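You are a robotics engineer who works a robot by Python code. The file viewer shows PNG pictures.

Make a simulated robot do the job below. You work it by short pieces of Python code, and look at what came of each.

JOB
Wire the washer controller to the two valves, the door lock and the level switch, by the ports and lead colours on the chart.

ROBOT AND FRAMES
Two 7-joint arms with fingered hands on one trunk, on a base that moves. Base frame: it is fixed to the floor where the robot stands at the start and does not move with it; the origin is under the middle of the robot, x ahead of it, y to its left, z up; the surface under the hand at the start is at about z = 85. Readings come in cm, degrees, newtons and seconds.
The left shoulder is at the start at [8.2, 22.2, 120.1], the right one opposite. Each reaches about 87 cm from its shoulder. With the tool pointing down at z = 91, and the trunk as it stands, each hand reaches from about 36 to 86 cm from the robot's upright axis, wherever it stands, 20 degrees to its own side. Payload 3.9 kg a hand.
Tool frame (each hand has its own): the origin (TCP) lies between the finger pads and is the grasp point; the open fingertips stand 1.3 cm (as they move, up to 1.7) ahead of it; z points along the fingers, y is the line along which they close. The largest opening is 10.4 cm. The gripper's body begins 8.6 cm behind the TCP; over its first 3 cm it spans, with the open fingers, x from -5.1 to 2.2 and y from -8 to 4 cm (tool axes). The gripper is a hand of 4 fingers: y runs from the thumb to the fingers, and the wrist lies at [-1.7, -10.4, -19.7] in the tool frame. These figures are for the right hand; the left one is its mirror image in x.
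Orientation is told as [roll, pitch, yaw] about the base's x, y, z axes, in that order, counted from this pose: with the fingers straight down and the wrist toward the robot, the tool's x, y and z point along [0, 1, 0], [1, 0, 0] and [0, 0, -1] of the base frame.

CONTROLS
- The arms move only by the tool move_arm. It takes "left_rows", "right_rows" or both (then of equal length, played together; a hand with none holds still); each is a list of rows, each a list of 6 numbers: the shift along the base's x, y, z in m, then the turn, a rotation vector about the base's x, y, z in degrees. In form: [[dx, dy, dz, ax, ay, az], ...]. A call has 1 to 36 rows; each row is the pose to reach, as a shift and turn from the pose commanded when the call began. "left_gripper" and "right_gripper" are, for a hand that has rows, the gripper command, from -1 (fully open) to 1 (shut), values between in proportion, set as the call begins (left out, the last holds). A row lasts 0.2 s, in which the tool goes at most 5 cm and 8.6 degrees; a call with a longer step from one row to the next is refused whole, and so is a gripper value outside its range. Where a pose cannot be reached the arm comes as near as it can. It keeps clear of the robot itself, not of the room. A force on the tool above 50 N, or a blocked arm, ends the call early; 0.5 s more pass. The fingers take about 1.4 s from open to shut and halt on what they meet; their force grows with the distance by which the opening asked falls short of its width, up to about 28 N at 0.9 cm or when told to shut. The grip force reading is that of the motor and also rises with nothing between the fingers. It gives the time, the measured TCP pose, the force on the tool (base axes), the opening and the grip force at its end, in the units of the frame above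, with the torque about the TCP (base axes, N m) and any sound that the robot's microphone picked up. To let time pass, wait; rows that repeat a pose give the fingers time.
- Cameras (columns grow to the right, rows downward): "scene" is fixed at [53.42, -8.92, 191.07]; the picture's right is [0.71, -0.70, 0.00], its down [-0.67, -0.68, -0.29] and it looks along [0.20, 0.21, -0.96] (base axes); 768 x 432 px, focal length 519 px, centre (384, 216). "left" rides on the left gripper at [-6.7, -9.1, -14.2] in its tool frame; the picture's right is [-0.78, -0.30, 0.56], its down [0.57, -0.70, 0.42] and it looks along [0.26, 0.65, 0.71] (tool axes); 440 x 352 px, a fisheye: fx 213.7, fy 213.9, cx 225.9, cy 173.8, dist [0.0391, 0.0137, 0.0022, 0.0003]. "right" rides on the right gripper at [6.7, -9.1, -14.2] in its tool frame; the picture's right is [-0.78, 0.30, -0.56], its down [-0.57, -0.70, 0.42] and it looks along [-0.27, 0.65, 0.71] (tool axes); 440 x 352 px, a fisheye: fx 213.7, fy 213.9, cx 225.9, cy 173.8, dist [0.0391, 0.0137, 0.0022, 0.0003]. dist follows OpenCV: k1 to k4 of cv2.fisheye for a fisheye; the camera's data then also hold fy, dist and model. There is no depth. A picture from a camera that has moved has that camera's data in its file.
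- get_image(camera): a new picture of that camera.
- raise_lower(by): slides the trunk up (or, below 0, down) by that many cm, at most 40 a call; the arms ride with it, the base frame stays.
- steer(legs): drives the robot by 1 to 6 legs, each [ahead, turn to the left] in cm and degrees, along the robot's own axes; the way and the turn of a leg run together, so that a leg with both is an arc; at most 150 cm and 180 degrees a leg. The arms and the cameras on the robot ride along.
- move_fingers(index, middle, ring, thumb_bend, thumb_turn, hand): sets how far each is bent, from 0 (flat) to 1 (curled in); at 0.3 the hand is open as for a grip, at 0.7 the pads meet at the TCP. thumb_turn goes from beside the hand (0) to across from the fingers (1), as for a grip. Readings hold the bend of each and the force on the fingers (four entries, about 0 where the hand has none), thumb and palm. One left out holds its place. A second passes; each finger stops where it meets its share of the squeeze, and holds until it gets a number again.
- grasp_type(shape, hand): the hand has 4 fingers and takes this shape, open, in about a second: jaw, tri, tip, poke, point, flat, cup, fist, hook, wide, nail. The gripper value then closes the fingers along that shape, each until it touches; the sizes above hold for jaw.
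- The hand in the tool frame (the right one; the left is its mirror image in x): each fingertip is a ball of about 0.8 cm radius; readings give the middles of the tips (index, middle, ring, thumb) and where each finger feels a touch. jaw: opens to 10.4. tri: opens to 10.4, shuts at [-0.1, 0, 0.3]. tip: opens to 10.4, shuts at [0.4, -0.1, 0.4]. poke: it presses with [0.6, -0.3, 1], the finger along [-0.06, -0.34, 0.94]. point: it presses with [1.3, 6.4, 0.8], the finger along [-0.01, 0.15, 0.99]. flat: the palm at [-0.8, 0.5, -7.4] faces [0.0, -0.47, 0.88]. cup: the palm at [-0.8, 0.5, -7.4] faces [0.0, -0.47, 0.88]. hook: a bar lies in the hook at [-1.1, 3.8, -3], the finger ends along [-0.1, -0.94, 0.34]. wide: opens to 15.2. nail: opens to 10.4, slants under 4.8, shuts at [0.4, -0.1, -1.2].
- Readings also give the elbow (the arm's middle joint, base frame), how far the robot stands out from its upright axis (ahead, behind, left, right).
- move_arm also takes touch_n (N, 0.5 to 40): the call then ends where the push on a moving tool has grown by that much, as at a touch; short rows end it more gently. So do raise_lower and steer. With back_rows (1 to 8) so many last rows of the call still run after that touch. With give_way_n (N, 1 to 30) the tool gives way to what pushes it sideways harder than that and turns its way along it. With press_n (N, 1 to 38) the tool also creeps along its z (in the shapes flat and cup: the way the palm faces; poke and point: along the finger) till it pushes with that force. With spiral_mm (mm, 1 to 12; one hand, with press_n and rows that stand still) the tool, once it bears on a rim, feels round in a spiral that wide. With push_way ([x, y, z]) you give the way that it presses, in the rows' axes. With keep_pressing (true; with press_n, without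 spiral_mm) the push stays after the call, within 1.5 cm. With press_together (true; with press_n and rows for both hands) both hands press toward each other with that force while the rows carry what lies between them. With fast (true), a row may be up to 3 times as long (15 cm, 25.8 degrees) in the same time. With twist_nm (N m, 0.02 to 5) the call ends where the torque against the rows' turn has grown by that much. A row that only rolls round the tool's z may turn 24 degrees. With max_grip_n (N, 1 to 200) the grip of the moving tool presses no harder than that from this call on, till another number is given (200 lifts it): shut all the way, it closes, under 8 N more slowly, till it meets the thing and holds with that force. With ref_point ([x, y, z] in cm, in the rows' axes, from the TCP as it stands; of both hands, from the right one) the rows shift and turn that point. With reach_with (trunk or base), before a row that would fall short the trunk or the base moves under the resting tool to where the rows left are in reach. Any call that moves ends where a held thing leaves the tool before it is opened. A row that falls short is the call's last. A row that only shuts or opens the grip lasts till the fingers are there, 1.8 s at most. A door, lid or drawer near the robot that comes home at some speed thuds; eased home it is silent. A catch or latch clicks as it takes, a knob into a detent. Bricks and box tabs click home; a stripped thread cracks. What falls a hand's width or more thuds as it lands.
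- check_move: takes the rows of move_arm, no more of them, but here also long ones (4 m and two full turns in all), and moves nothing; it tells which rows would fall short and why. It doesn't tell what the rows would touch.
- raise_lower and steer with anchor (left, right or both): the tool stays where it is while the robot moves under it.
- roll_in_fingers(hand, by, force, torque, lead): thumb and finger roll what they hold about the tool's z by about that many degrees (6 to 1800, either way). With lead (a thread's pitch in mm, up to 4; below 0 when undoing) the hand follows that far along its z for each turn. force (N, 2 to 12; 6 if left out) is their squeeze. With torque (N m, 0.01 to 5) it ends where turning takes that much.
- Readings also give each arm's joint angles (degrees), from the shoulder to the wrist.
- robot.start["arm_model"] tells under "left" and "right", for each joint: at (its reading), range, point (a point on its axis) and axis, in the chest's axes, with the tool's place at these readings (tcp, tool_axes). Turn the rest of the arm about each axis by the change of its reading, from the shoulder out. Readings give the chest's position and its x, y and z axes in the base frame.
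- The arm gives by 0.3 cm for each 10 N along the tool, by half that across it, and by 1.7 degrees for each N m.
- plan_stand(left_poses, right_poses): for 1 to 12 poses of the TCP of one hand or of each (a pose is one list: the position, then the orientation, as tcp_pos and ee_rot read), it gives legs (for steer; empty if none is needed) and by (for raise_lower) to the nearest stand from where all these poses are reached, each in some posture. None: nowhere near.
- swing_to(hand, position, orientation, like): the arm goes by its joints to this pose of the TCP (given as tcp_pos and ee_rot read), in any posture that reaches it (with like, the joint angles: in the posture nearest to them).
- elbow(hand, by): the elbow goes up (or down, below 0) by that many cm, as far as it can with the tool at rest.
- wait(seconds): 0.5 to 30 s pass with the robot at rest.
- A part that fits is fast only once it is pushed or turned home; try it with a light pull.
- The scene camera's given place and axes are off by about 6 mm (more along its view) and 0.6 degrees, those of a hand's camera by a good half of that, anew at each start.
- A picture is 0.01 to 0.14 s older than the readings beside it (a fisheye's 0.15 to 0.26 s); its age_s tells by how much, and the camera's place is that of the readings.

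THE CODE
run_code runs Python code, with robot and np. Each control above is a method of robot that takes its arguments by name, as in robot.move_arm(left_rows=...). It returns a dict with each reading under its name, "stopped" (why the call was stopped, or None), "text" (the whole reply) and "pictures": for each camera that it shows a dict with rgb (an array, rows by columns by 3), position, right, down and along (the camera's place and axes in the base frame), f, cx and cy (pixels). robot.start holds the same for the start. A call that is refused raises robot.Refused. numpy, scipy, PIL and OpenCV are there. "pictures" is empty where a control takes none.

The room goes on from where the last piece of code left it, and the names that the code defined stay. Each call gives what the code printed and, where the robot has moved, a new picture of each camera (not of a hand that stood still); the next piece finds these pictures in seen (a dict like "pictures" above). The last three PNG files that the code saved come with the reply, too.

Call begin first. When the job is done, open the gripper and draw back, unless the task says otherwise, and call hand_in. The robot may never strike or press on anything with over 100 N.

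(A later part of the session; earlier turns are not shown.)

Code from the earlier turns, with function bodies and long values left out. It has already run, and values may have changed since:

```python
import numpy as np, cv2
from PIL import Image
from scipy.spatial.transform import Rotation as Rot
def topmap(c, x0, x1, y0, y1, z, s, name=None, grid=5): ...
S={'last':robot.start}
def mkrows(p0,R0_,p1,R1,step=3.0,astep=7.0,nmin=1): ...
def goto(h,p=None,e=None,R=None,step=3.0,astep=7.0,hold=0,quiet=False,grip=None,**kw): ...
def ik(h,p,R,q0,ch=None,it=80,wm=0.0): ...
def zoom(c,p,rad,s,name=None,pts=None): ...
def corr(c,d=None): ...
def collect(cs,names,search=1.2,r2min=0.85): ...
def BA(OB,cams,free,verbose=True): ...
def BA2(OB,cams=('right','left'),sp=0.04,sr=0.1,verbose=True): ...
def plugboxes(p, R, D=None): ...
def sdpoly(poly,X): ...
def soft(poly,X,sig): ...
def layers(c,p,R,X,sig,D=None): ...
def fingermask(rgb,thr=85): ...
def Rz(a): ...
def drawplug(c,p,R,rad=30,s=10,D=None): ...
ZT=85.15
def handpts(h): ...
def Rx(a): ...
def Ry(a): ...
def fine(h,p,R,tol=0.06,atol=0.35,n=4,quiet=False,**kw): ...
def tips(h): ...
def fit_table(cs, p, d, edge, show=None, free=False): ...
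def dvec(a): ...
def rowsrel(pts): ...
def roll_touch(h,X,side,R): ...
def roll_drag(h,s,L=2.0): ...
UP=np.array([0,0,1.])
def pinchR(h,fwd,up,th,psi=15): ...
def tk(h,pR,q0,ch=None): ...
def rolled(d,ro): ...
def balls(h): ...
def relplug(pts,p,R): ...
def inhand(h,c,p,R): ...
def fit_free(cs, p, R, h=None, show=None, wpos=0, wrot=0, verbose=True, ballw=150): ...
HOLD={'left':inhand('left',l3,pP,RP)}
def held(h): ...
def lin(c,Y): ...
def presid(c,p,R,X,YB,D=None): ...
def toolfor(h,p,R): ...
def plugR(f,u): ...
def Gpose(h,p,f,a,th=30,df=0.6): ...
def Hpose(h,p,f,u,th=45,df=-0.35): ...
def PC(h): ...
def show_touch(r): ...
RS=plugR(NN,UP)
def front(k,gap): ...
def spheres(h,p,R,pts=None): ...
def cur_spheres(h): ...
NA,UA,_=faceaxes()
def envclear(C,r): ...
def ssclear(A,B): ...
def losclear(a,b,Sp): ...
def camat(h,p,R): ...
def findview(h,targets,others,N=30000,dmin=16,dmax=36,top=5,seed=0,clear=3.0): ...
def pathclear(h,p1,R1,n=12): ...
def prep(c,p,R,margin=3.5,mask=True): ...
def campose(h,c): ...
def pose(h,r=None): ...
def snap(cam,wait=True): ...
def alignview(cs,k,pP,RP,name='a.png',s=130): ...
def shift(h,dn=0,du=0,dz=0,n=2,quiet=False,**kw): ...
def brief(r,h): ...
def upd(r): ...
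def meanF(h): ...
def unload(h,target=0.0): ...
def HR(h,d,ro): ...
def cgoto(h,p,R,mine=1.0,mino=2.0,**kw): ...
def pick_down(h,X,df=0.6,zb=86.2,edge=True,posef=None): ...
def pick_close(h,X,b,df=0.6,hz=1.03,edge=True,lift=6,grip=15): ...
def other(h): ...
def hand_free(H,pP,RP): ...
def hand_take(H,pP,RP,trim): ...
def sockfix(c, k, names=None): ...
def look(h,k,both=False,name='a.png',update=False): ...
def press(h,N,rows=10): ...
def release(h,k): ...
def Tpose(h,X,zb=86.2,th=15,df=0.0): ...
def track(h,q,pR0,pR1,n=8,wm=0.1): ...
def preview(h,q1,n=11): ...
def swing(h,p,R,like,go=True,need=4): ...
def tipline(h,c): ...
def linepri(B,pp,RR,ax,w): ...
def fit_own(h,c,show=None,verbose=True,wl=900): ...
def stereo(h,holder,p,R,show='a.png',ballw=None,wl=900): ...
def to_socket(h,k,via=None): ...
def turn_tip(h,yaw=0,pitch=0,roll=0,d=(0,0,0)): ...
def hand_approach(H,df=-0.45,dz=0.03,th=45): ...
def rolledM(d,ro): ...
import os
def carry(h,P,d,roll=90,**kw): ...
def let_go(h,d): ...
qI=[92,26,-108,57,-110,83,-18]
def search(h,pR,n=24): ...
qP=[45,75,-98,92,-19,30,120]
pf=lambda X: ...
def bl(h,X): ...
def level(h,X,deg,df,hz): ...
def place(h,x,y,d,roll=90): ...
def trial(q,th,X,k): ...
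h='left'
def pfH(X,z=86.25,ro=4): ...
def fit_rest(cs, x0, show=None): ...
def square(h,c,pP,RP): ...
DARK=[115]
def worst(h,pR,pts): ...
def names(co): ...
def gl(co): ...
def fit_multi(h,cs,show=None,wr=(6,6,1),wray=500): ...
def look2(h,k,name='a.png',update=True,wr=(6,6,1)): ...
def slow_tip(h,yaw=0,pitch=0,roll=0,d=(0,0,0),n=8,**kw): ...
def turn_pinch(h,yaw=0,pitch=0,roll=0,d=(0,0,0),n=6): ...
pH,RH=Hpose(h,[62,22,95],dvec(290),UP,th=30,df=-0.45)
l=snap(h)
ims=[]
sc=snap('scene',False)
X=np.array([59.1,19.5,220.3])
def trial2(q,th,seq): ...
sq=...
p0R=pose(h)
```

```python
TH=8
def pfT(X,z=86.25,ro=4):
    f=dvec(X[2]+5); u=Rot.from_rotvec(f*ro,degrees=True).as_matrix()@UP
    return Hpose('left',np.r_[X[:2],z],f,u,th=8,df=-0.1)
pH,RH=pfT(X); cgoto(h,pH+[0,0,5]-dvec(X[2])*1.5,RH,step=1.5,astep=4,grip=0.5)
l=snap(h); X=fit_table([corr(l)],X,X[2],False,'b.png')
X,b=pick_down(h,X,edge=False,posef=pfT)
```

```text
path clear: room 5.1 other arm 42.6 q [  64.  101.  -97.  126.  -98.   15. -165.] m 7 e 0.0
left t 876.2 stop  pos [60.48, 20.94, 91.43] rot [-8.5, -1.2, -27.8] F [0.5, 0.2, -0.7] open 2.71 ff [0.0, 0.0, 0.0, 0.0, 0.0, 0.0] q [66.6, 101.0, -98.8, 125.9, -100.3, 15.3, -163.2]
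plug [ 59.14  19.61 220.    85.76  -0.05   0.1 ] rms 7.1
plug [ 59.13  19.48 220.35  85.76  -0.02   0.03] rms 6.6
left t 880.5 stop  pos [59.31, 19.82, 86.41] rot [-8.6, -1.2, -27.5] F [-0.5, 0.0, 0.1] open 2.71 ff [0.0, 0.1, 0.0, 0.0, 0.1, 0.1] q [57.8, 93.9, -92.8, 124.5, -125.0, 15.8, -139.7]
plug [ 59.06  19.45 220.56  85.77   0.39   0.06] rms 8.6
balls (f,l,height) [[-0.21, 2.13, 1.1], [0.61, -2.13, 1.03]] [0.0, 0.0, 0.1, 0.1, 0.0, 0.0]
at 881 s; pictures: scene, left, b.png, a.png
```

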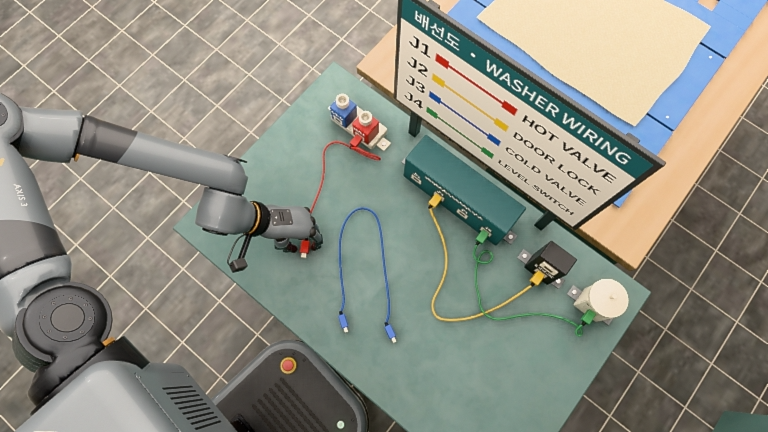

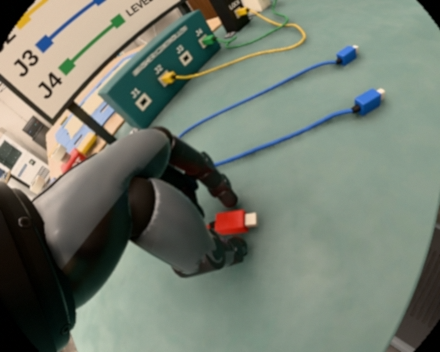

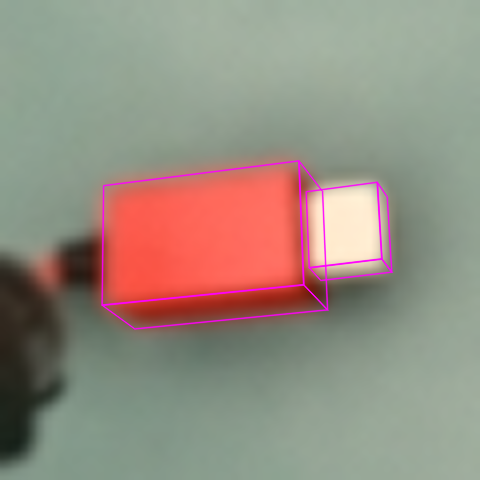

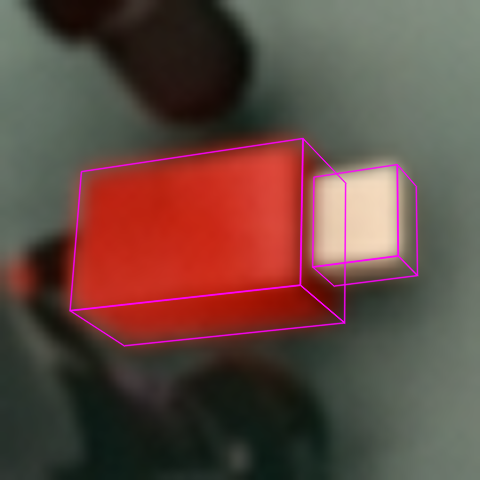

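```python
b=level(h,X,0,0.0,0.88)
r=upd(robot.move_arm(left_rows=[[0]*6]*8,left_gripper=1,max_grip_n=10)); brief(r,h)
l=snap(h); DARK[0]=75
HOLD[h]=inhand(h,l,np.r_[X[:2],85.78],Rz(X[2]+5)); HOLD[h]=fit_multi(h,[l],'b.png',wr=(15,15,1))
p0,Rc=pose(h); r=goto(h,p0+[0,0,2.0],step=0.6)
if r['left_finger forces'][0]>2:
    carry(h,[66,22.5,88],280,0,step=1,astep=4)
    l=snap(h); HOLD[h]=fit_multi(h,[l],'a.png',wr=(6,6,1)); print(np.round(Rot.from_matrix(held(h)[1]).as_euler('ZYX',degrees=True),1))
```

```text
left t 882.7 stop stopped in row 4 (left hand): the force on the tool changed by as much as was asked; the c pos [59.52, 20.12, 86.37] rot [-8.6, -1.2, -27.5] F [0.1, -0.1, -0.1] open 2.72 ff [0.1, 0.0, 0.0, 0.1, 0.4, 0.1] q [58.0, 93.9, -93.3, 124.0, -124.3, 15.4, -140.6]
balls [[-0.55, 2.03, 0.92], [0.15, -2.14, 0.75]] [0.0, 0.0, 0.1, 0.0, 2.6, 0.0]
left t 885.5 stop  pos [59.48, 20.12, 86.32] rot [-8.5, -1.3, -27.8] F [0.7, 0.3, 0.7] open 1.26 ff [9.0, 0.0, 0.0, 0.1, 9.0, 0.0] q [57.9, 93.9, -93.3, 124.0, -124.4, 15.3, -140.5]
multi moved [-0.2  -0.28 -0.04] turned [ 0.6  1.3 -7.2] rms 7.9
left t 887.1 stop  pos [59.44, 20.11, 88.45] rot [-8.4, -1.3, -27.8] F [-0.6, -0.2, -0.5] open 1.1 ff [9.4, 0.1, 0.0, 0.0, 9.4, 0.0] q [61.1, 97.0, -94.8, 126.0, -117.8, 15.7, -146.1]
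path clear: room 2.0 other arm 42.6 q [  51.   82.  -73.  128. -146.   70.  -68.] m 16 e 0.0
left t 890.7 stop  pos [66.03, 22.87, 88.48] rot [-9.8, -0.4, 34.0] F [0.3, 0.5, -0.3] open 1.09 ff [9.3, 0.0, 0.1, 0.1, 9.3, 0.0] q [50.5, 81.3, -72.3, 127.4, -146.8, 69.5, -68.4]
multi moved [ 0.07  0.03 -0.02] turned [ 2.4 -2.2  2.5] rms 8.8
[-77.7  -2.4   2.5]
at 891 s; pictures: scene, left, b.png, a.png
```

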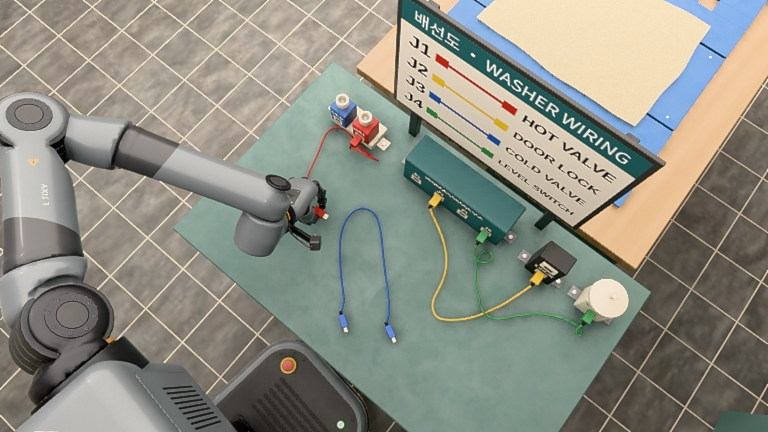

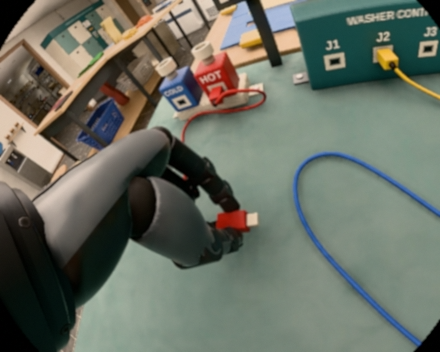

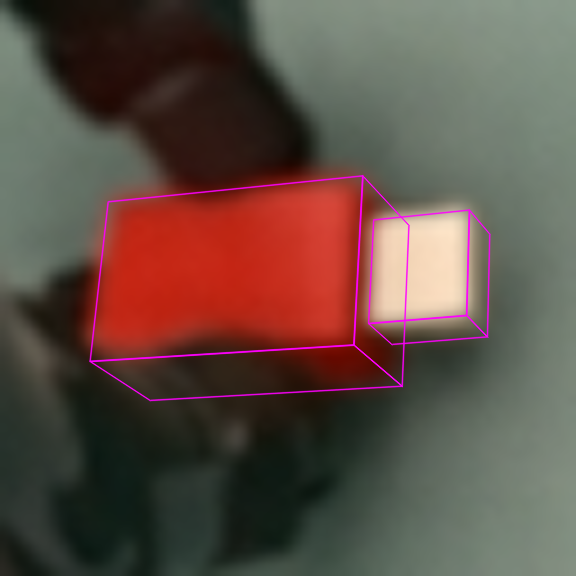

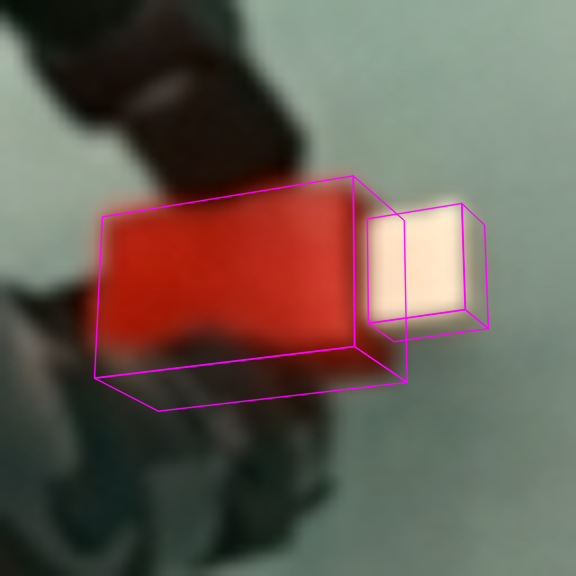

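```python
r=place(h,67,22,282,0)
p0,Rc=pose(h)
upd(robot.move_arm(left_rows=[[0,0,0.0005,0,0,0]]*2+[[0,0,0.002,0,0,0]]*3,left_gripper=0.5))
goto(h,p0+[0,0,2.5],R=Rc,step=0.6,quiet=True)
TH=44; X=np.array([67,22,282.])
pH,RH=pfH(X,90.3); cgoto(h,pH-dvec(282)*2.5,RH,step=1,astep=4,mine=0.5)
l=snap(h); DARK[0]=90; x5,pP,RP=fit_rest([corr(l)],[67,22,282,0,0],'a.png'); zoom(corr(l),pP,45,10,'b.png')
```

```text
path clear: room 2.0 other arm 42.4 q [  52.   78.  -72.  124. -143.   72.  -73.] m 20 e 0.0
left t 895.7 stop stopped in row 12 (left hand): the force on the tool changed by as much as was asked; the  pos [67.03, 22.41, 86.22] rot [-6.5, 1.0, 33.5] F [-0.3, -0.2, 1.0] open 1.3 ff [9.5, 0.0, 0.1, 0.1, 9.3, 0.1] q [50.9, 75.8, -73.4, 121.6, -145.8, 71.0, -71.8]
plug z -0.22 balls z [0.74 0.85]
path clear: room 2.4 other arm 42.5 q [  35.  100.  -68.  123. -154.   13.  -52.] m 10 e 0.0
left t 901.2 stop  pos [66.37, 25.57, 90.26] rot [-43.4, 7.7, 24.2] F [-0.3, 0.8, 0.3] open 2.51 ff [0.1, 0.1, 0.1, 0.0, 0.0, 0.0] q [35.4, 100.3, -68.1, 122.6, -152.3, 12.3, -53.7]
rest fit [ 67.09  22.08 281.4    7.05   1.73] z 85.94 rms 5.4
at 902 s; pictures: scene, left, a.png, b.png
```

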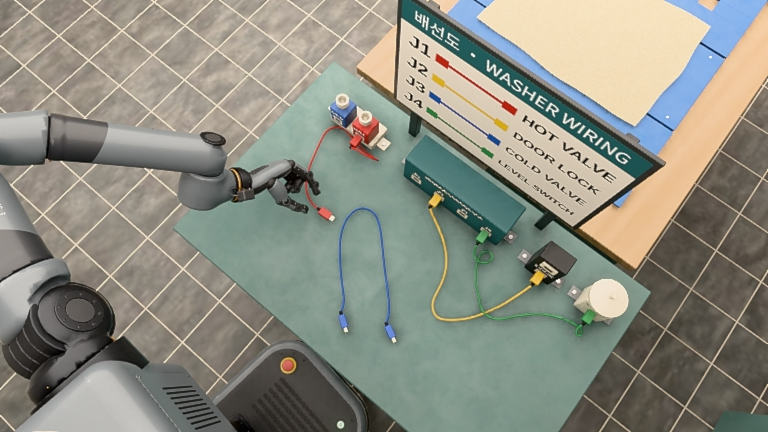

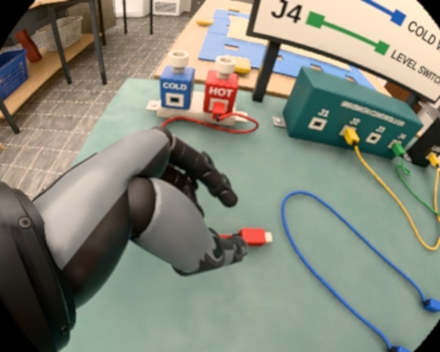

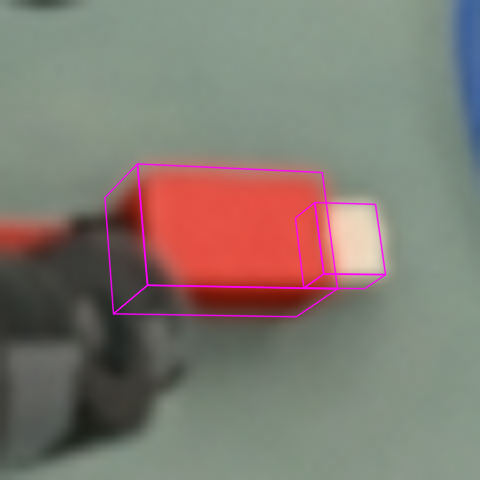

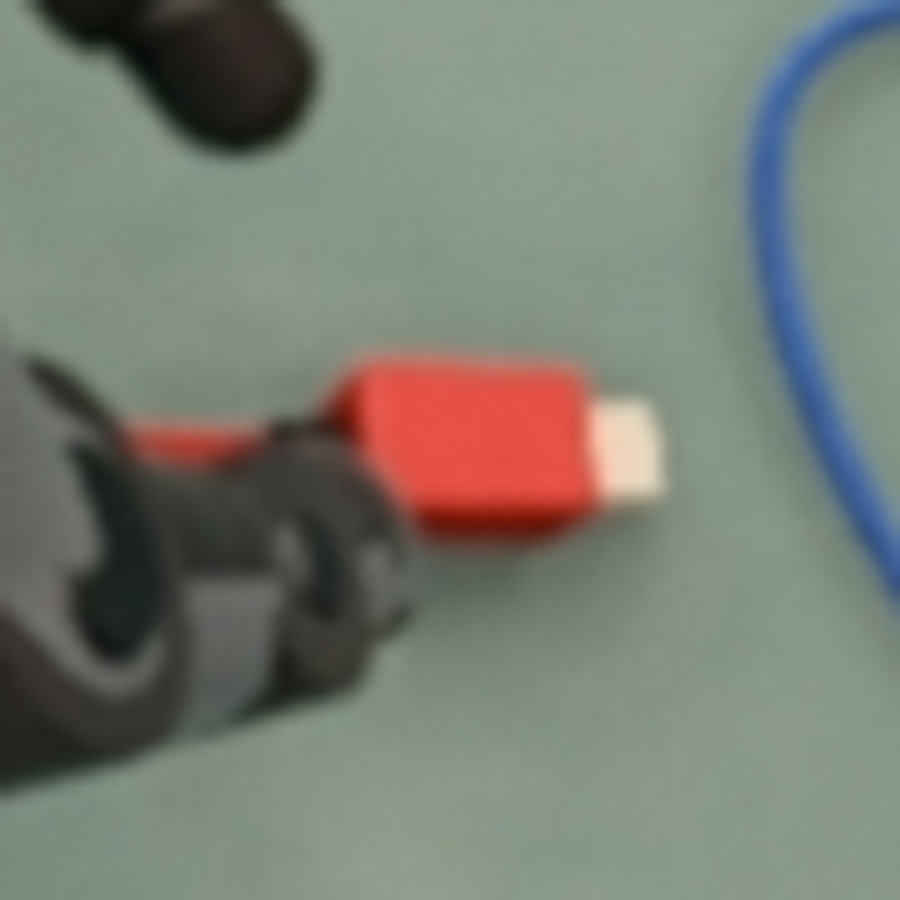

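```python
X=np.array([67.15,22.05,281.4])
pH,RH=pfH(X,86.15,ro=3)
goto(h,pH+[0,0,2.0],R=RH,step=1,quiet=True); snap(h)
goto(h,pH+[0,0,0.8],R=RH,step=0.5,quiet=True); snap(h)
r=goto(h,pH,R=RH,step=0.12,touch_n=3)
l=snap(h); x5,pP,RP=fit_rest([corr(l)],[67.15,22.05,281.4,2,0],'a.png'); print(relplug(balls(h),pP,RP).tolist(),np.round(balls(h)[:,2]-ZT,2),S['last']['left_finger forces'])
```

```text
left t 907.3 stop stopped in row 8 (left hand): the force on the tool changed by as much as was asked; the c pos [66.9, 23.1, 86.27] rot [-43.4, 9.0, 23.8] F [0.1, -0.3, 1.3] open 2.51 ff [0.0, 0.1, 0.1, 0.0, 0.1, 0.0] q [23.9, 89.9, -57.7, 116.7, -149.6, 15.4, -62.4]
rest fit [ 67.09  22.09 280.3    6.63   0.  ] z 85.91 rms 5.6
[[-0.61, 2.21, 0.19], [-0.34, -2.1, 0.44]] [1.02 1.23] [0.0, 0.0, 0.0, 0.0, 0.0, 0.1]
at 908 s; pictures: scene, left, a.png
```

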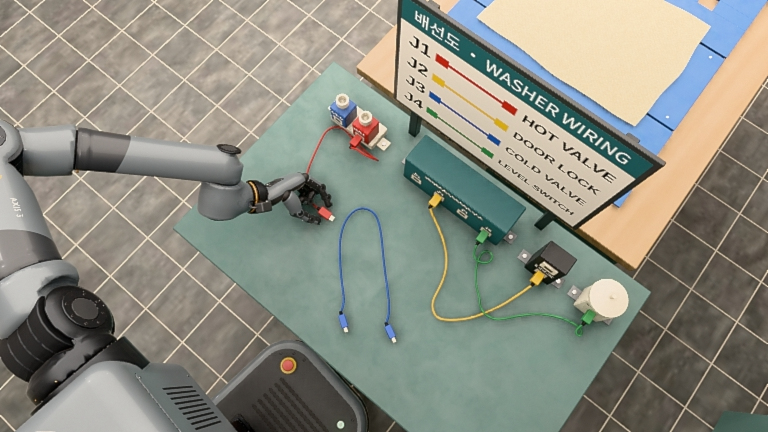

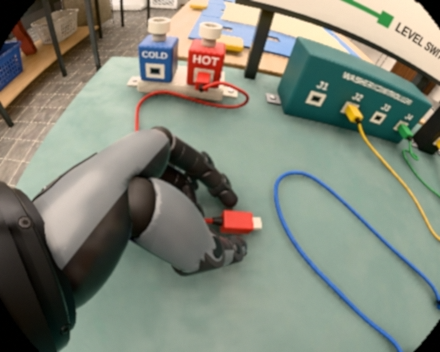

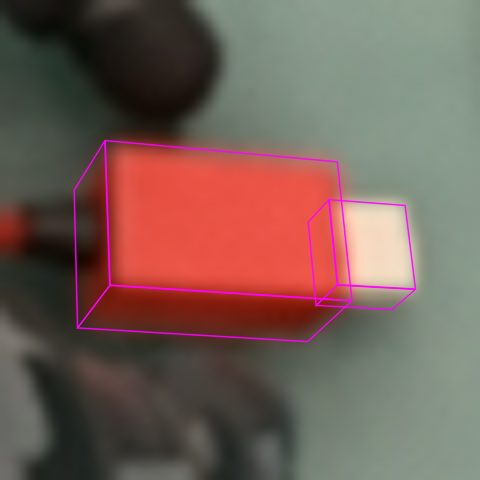

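```python
X=np.array(x5[:3])
b=level(h,X,2.5,-0.5,0.86)
l=snap(h); x5,pP,RP=fit_rest([corr(l)],x5,'b.png'); print(relplug(balls(h),pP,RP).tolist())
r=upd(robot.move_arm(left_rows=[[0]*6]*8,left_gripper=1,max_grip_n=15)); brief(r,h); print(r['left_fingertips'],np.round(balls(h)[:,2]-ZT,2))
DARK[0]=105
l=snap(h); HOLD[h]=inhand(h,l,pP,RP); HOLD[h]=fit_multi(h,[l],None,wr=(10,6,1))
p0,Rc=pose(h); r=goto(h,p0+[0,0,4.0],step=0.6)
l=snap(h); HOLD[h]=fit_multi(h,[l],'a.png',wr=(10,6,1)); pP,RP=held(h); print(np.round(Rot.from_matrix(RP).as_euler('ZYX',degrees=True),1),relplug(balls(h),pP,RP).tolist())
```

```text
left t 909.2 stop stopped in row 4 (left hand): the force on the tool changed by as much as was asked; the c pos [66.78, 23.14, 86.21] rot [-43.3, 7.1, 23.5] F [0.6, -0.3, 1.3] open 2.51 ff [0.1, 0.1, 0.1, 0.0, 0.0, 0.1] q [17.6, 89.0, -51.2, 117.4, -152.1, 16.3, -63.0]
balls [[-0.67, 2.09, 1.11], [-0.37, -2.23, 1.17]] [0.1, 0.0, 0.0, 0.1, 0.1, 0.0]
rest fit [ 66.89  22.04 286.41   0.07  -0.1 ] z 85.77 rms 5.9
[[-0.4, 2.34, 0.45], [-0.56, -1.98, 0.5]]
left t 912.5 stop  pos [66.9, 23.0, 86.38] rot [-43.8, 7.1, 23.9] F [-0.2, -1.2, 4.2] open 0.7 ff [15.2, 0.0, 0.0, 0.0, 18.6, 0.0] q [16.2, 88.7, -49.6, 117.8, -153.4, 16.5, -61.6]
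[[-0.85, 1.22, 0.43], [1.06, -0.38, -5.71], [3.05, -0.62, -6.33], [0.31, -1.34, 0.31]] [1.36 0.96]
multi moved [ 0.01 -0.12 -0.05] turned [ 2.9 -1.1 -7.7] rms 9.7
left t 915.1 stop  pos [66.89, 23.1, 90.09] rot [-43.7, 6.9, 24.1] F [0.4, 0.2, -0.1] open 0.71 ff [16.7, 0.1, 0.0, 0.1, 16.6, 0.1] q [18.1, 95.2, -48.0, 122.2, -145.5, 16.8, -64.0]
multi moved [-0.03 -0.02 -0.02] turned [ 1.4 -0.4 -2.3] rms 10.4
[-83.5  -0.9   4.4] [[-0.46, 1.61, 0.49], [-0.59, -1.05, 0.39]]
at 916 s; pictures: scene, left, b.png, a.png
```

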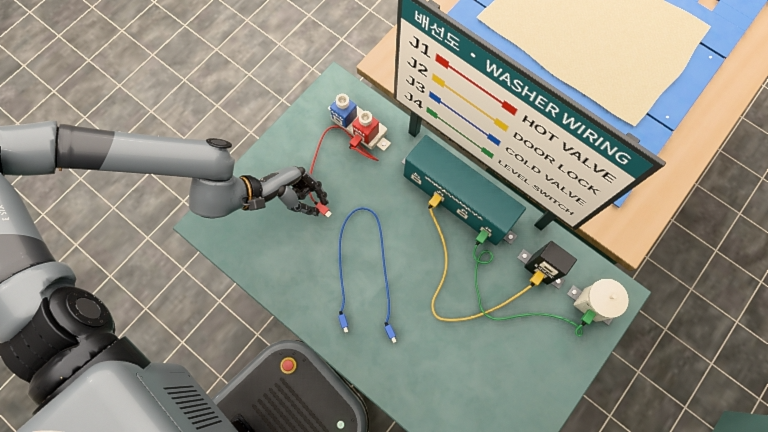

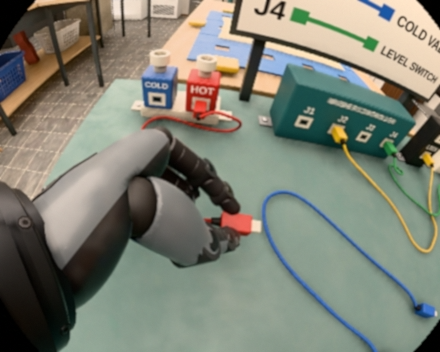

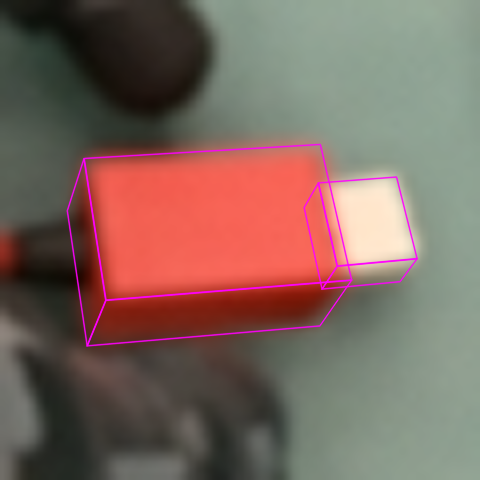

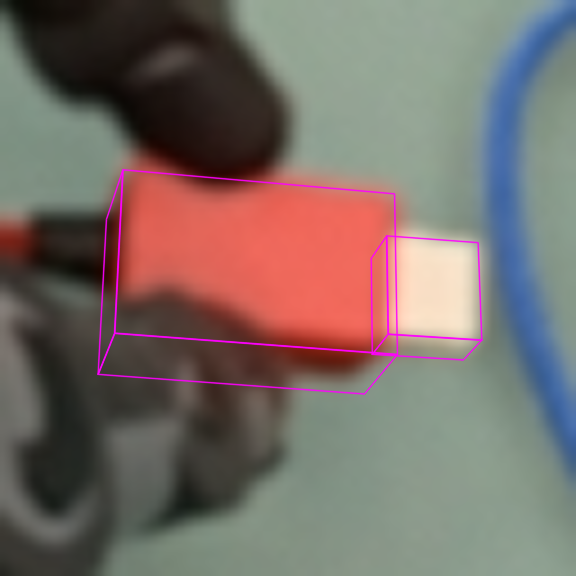

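```python
pt,Rt=toolfor(h,[67,22,86.7],Rz(280)@Ry(4)); goto(h,pt,R=Rt,step=0.8,quiet=True)
pt,Rt=toolfor(h,[67,22,85.7],Rz(280)@Ry(4)); r=goto(h,pt,R=Rt,step=0.1,touch_n=2.5); print(r.get('left_touch'),np.round(held(h)[0],2))
r=upd(robot.move_arm(left_rows=[[0,0,0.0005,0,0,0]]*2+[[0,0,0.003,0,0,0]]*4,left_gripper=0.5)); brief(r,h)
TH=37; X=np.array([67,22,280.]); pH,RH=pfH(X,86.7,ro=3); goto(h,pH,R=RH,step=0.3,astep=2)
l=snap(h); DARK[0]=90; x5,pP,RP=fit_rest([corr(l)],[67,22,280,2,0],'a.png'); print(relplug(balls(h),pP,RP).tolist(),np.round(balls(h)[:,2]-ZT,2))
```

```text
left t 919.3 stop  pos [67.18, 23.02, 86.31] rot [-37.6, 9.7, 28.4] F [-0.1, 0.5, 2.1] open 0.71 ff [17.5, 0.0, 0.1, 0.0, 17.2, 0.0] q [21.2, 88.5, -51.6, 118.8, -143.2, 26.5, -68.6]
[[-0.57, 0.65, 0.36], None, None, [-0.02, -0.65, 0.3]] [67.15 22.09 85.75]
left t 921.5 stop  pos [67.07, 22.91, 86.6] rot [-37.6, 9.7, 28.4] F [0.3, -0.1, 0.0] open 2.5 ff [0.0, 0.1, 0.0, 0.0, 0.1, 0.1] q [21.4, 88.9, -51.5, 119.1, -142.7, 26.6, -68.8]
left t 922.4 stop  pos [66.75, 23.15, 86.81] rot [-36.6, 7.3, 23.4] F [-0.4, 0.0, -0.8] open 2.5 ff [0.1, 0.0, 0.0, 0.1, 0.0, 0.1] q [22.3, 90.2, -53.1, 119.1, -142.6, 23.1, -73.4]
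rest fit [ 67.21  21.98 278.75   7.17   1.04] z 85.93 rms 6.6
[[-0.77, 1.89, 0.64], [-0.59, -2.35, 0.92]] [1.55 1.73]
at 923 s; pictures: scene, left, a.png
```

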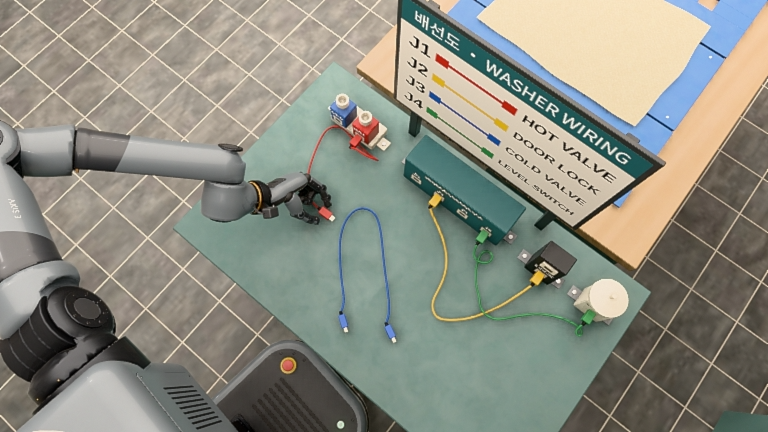

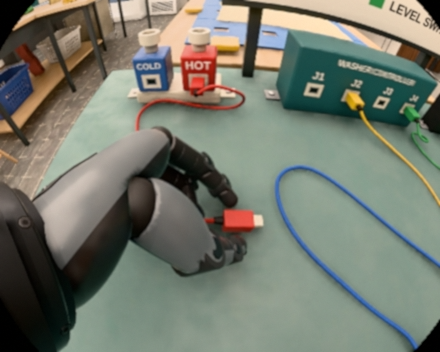

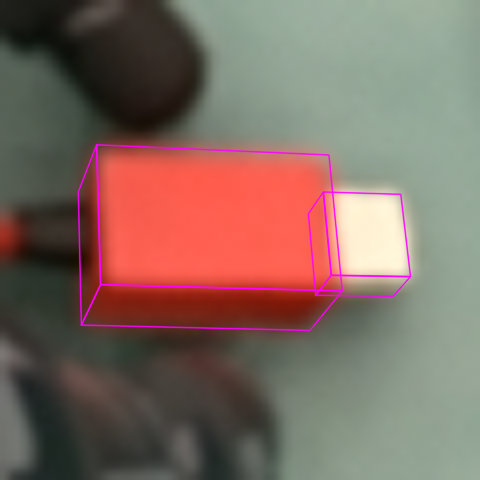

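```python
X=np.array(x5[:3])
b=level(h,X,1.5,-0.5,1.2)
b=level(h,X,0,-0.5,0.9)
l=snap(h); x5,pP,RP=fit_rest([corr(l)],x5,'a.png'); print(relplug(balls(h),pP,RP).tolist(),np.round(balls(h)[:,2]-ZT,2),np.round(meanF(h),1))
```

```text
left t 924.2 stop  pos [67.0, 22.95, 86.3] rot [-37.3, 6.0, 23.4] F [0.3, 0.4, 0.3] open 2.5 ff [0.1, 0.1, 0.0, 0.0, 0.0, 0.0] q [20.4, 88.9, -51.6, 118.7, -146.6, 23.0, -71.2]
balls [[-0.51, 2.11, 1.1], [-0.3, -2.14, 1.18]] [0.0, 0.0, 0.0, 0.1, 0.1, 0.1]
left t 925.7 stop  pos [66.91, 23.16, 86.11] rot [-37.2, 6.0, 23.4] F [-0.4, 1.1, 0.1] open 2.5 ff [0.0, 0.0, 0.0, 0.1, 0.0, 0.0] q [20.0, 89.0, -51.5, 118.7, -147.0, 22.8, -70.9]
balls [[-0.62, 1.99, 0.93], [-0.41, -2.25, 1.01]] [0.0, 0.0, 0.0, 0.0, 1.4, 0.0]
rest fit [ 67.16  21.94 277.7    6.42   0.35] z 85.91 rms 4.8
[[-0.71, 2.05, 0.02], [-0.41, -2.1, 0.12]] [0.87 0.91] [0.5 0.1 1.2]
at 928 s; pictures: scene, left, a.png
```

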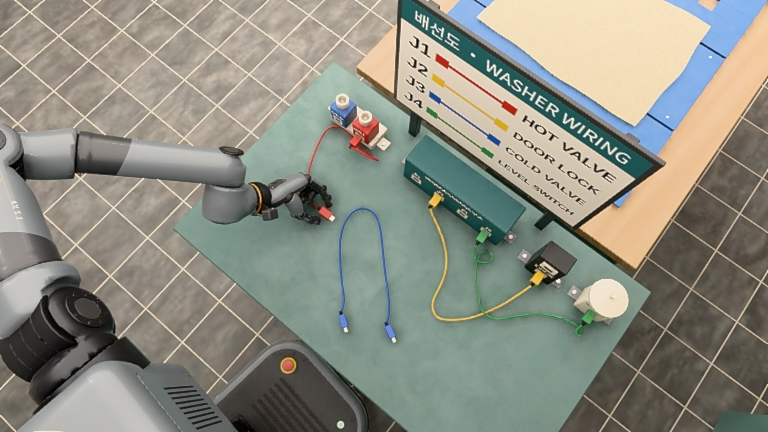

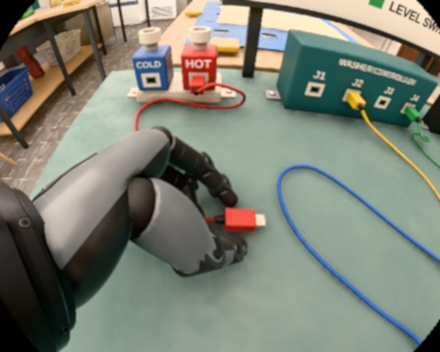

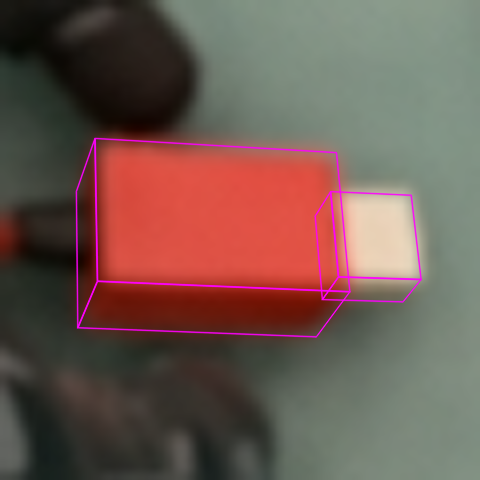

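```python
r=upd(robot.move_arm(left_rows=[[0]*6]*8,left_gripper=1,max_grip_n=15)); brief(r,h); print(r['left_fingertips'],np.round(balls(h)[:,2]-ZT,2))
DARK[0]=105
l=snap(h); HOLD[h]=inhand(h,l,pP,RP); HOLD[h]=fit_multi(h,[l],'b.png',wr=(10,6,1)); print(relplug(tipline(h,l),*held(h)).tolist())
p0,Rc=pose(h); r=goto(h,p0+[0,0,4.0],step=0.6)
l=snap(h); HOLD[h]=fit_multi(h,[l],'a.png',wr=(10,6,1)); pP,RP=held(h); print(np.round(Rot.from_matrix(RP).as_euler('ZYX',degrees=True),1),relplug(balls(h),pP,RP).tolist())
```

```text
left t 930.1 stop  pos [66.96, 23.09, 86.15] rot [-37.3, 6.0, 23.4] F [-0.9, -0.1, 2.6] open 1.05 ff [13.1, 0.1, 0.1, 0.0, 15.6, 0.0] q [20.0, 89.0, -51.5, 118.8, -146.9, 22.8, -70.9]
[[-0.84, 1.12, 0.47], [1.07, -0.26, -5.68], [3.02, -0.54, -6.38], [0.02, -1.48, 0.26]] [1.02 0.94]
multi moved [ 0.06 -0.41 -0.18] turned [ 1.6 -0.6 -2.5] rms 5.8
[[-0.64, 1.48, 0.23], [-0.58, -1.26, 0.24]]
left t 932.5 stop  pos [66.91, 23.09, 90.0] rot [-37.1, 5.9, 23.4] F [0.2, -0.4, 0.7] open 1.07 ff [6.4, 0.0, 0.1, 0.1, 6.4, 0.1] q [23.2, 95.0, -50.9, 122.6, -139.3, 23.1, -73.2]
multi moved [0.09 0.04 0.03] turned [-1.  -1.1  3.7] rms 6.9
[-81.1   4.8   1.2] [[-0.64, 1.54, 0.26], [-0.52, -1.37, 0.3]]
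at 933 s; pictures: scene, left, b.png, a.png
```

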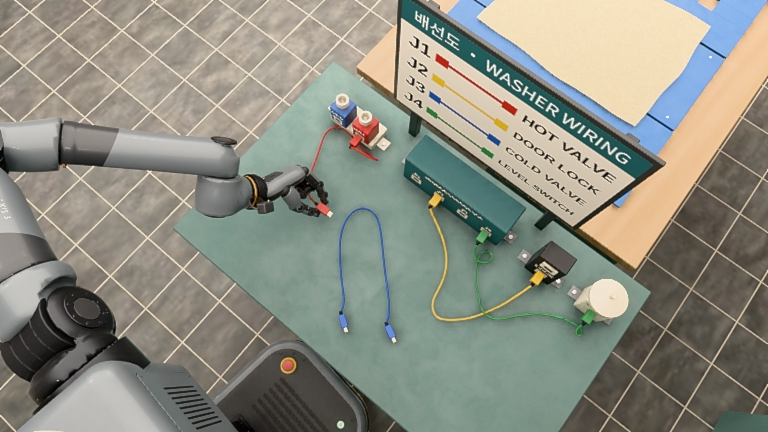

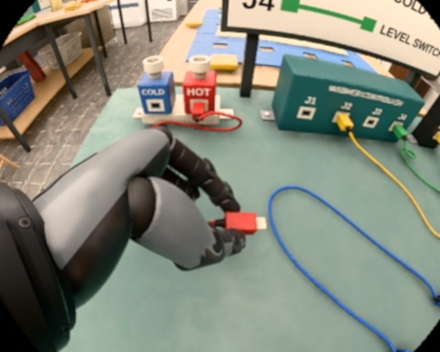

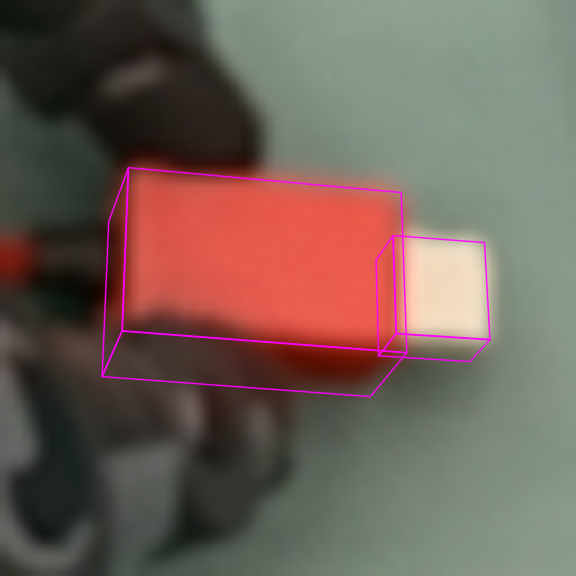

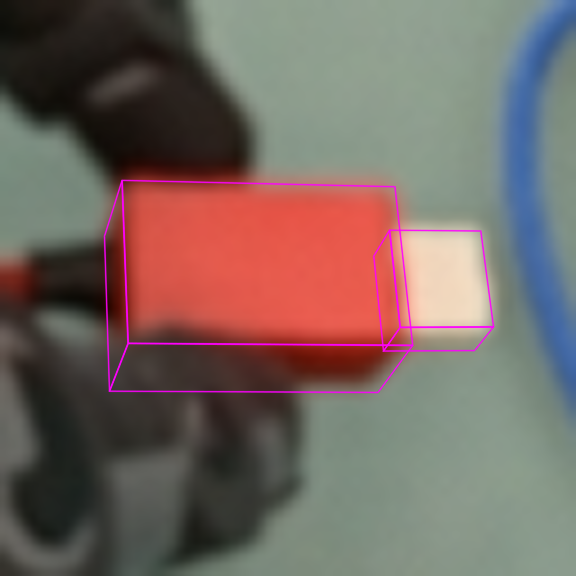

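```python
def set_depth(h,c,zt):
    pP,RP=c['tp']+c['tR']@HOLD[h][0],c['tR']@HOLD[h][1]; rd=corr(c)['position']-pP; rd/=np.linalg.norm(rd)
    z=((tipline(h,c).mean(0)-pP)@RP)[2]; pP=pP+rd*(z-zt)/(rd@RP[:,2]); HOLD[h]=inhand(h,c,pP,RP); print('tips',relplug(tipline(h,c),pP,RP).tolist())
set_depth(h,l,0.15)
carry(h,[72,21,92],315,0,step=1.2,astep=4)
carry(h,[75.5,15.5,92],345,0,step=1.2,astep=4)
pt,Rt=toolfor(h,front('J1',4),RS); cgoto(h,pt,Rt,step=1,astep=3)
rel,ypr,_=look2(h,'J1')
```

```text
tips [[-0.61, 1.6, 0.13], [-0.49, -1.32, 0.17]]
path clear: room 4.0 other arm 42.9 q [  20.   76.  -39.  128. -158.   67.  -39.] m 6 e 0.0
left t 935.4 stop  pos [71.22, 22.07, 92.16] rot [-41.4, 8.2, 59.3] F [-0.2, 0.1, 0.2] open 1.22 ff [6.3, 0.1, 0.0, 0.1, 6.4, 0.0] q [20.6, 76.1, -39.0, 128.4, -157.5, 67.7, -38.8]
path clear: room 5.9 other arm 34.7 q [  43.   49.  -55.  114. -164.  106.  -16.] m 0 e 0.0
left t 937.3 stop  pos [74.33, 16.19, 92.07] rot [-41.7, 8.1, 89.1] F [0.0, 0.1, 0.8] open 1.22 ff [6.4, 0.1, 0.0, 0.1, 6.3, 0.1] q [43.0, 48.9, -55.7, 113.9, -163.8, 105.4, -15.8]
path clear: room 2.9 other arm 29.5 q [  51.   29.  -58.   86. -164.  114.   -3.] m 0 e 0.0
left t 939.3 stop  pos [78.21, 12.64, 89.03] rot [-41.8, 8.7, 110.5] F [0.2, 0.6, -0.4] open 1.15 ff [6.6, 0.0, 0.1, 0.0, 6.5, 0.0] q [56.9, 30.7, -65.5, 84.9, -155.7, 111.5, 2.9]
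multi moved [-0.01 -0.03 -0.02] turned [-3.6  2.5 -0.1] rms 7.6
tip n,u,z: by pose [-4.07  0.21 -0.17] by picture [-4.17  0.12 -0.17] ['J1'] ypr [-0.7  2.2 -4.1] tips [[-0.61, 1.61, 0.23], [-0.62, -1.25, 0.12]] [6.7, 0.0, 0.0, 0.0, 6.5, 0.0]
at 940 s; pictures: scene, left, a.png
```

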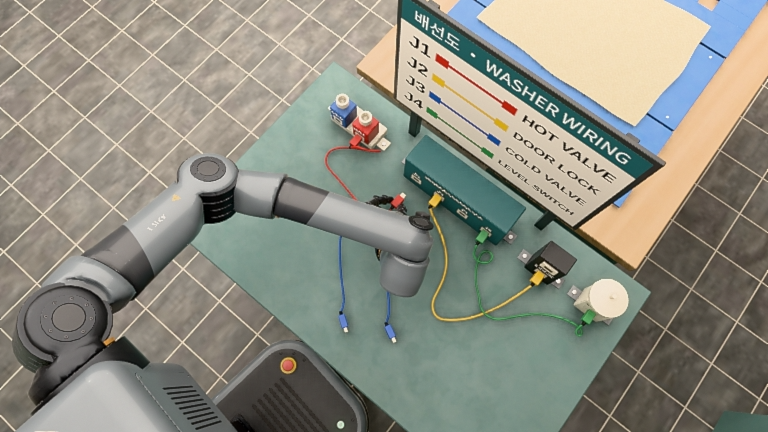

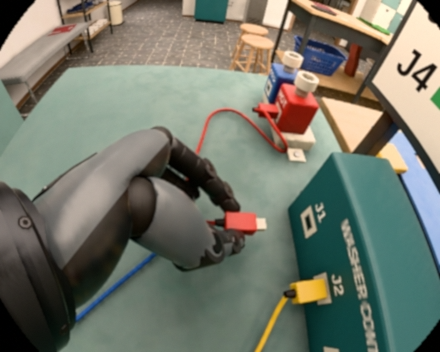

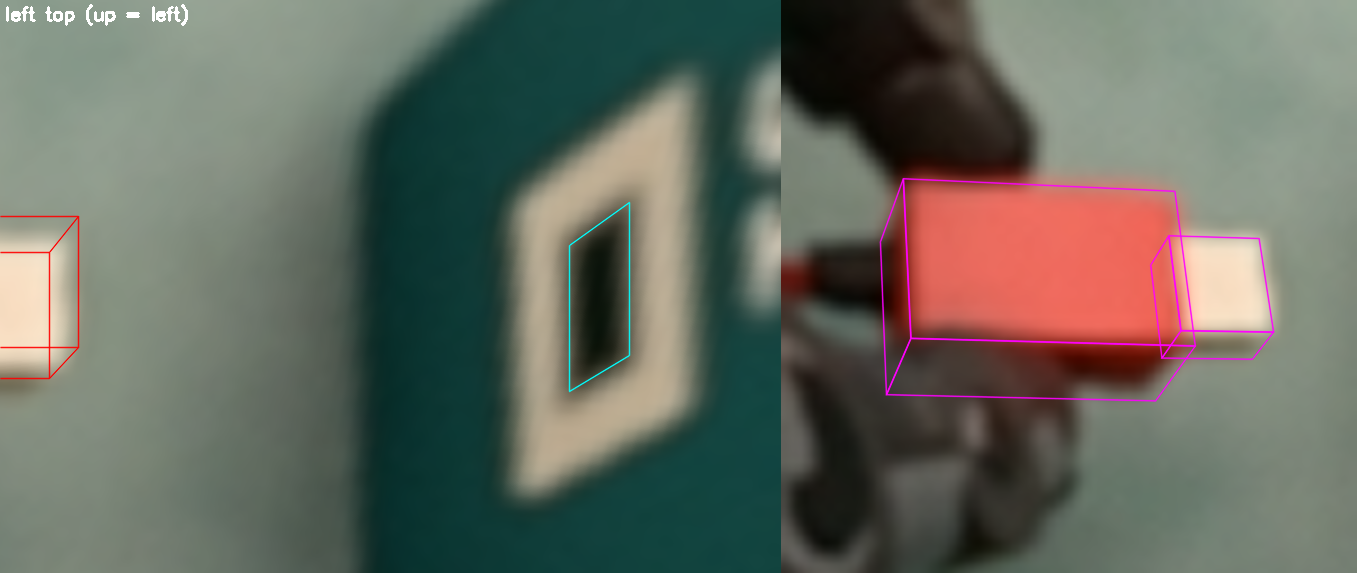

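```python
print(S['last']['left_elbow'])
r=upd(robot.elbow(hand='left',by=8)); brief(r,h); print(r['left_elbow']); S['cp']={}
rel,ypr,_=look2(h,'J1','b.png')
slow_tip(h,yaw=-ypr[0],pitch=-ypr[1],roll=-ypr[2]*0.6,d=(-1.2-rel[0],-rel[1],-rel[2]),n=14)
rel,ypr,_=look2(h,'J1')
```

```text
[53.3, 30.24, 111.9]
left t 941.0 stop  pos [78.17, 12.64, 89.16] rot [-41.8, 8.9, 110.3] F [0.3, 0.0, 0.8] open 1.09 ff [6.5, 0.0, 0.1, 0.0, 6.5, 0.1] q [74.8, 32.5, -88.1, 81.8, -132.7, 101.7, 15.7]
[56.71, 28.54, 119.45]
multi moved [-0.01 -0.01 -0.02] turned [ 0.9  0.2 -0.2] rms 6.5
tip n,u,z: by pose [-4.1   0.26 -0.17] by picture [-4.2   0.2  -0.18] ['J1'] ypr [-0.9  2.4 -3.1] tips [[-0.61, 1.62, 0.22], [-0.6, -1.22, 0.14]] [6.4, 0.0, 0.1, 0.0, 6.4, 0.1]
left t 944.8 stop  pos [80.93, 13.18, 89.29] rot [-44.6, 7.3, 110.9] F [-0.3, -0.1, -0.1] open 1.04 ff [6.3, 0.1, 0.0, 0.0, 6.3, 0.1] q [75.6, 29.4, -88.8, 74.3, -134.7, 100.5, 13.6]
   thumb [-0.09, -1.61, 0.26]
multi moved [ 0.01  0.01 -0.  ] turned [ 2.8 -0.6  0.1] rms 7.4
tip n,u,z: by pose [-1.1  -0.12  0.12] by picture [-1.2  -0.13  0.1 ] ['J1'] ypr [ 0.2 -0.4  2. ] tips [[-0.61, 1.62, 0.15], [-0.61, -1.22, 0.21]] [6.3, 0.0, 0.0, 0.0, 6.3, 0.0]
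at 945 s; pictures: scene, left, b.png, a.png
```

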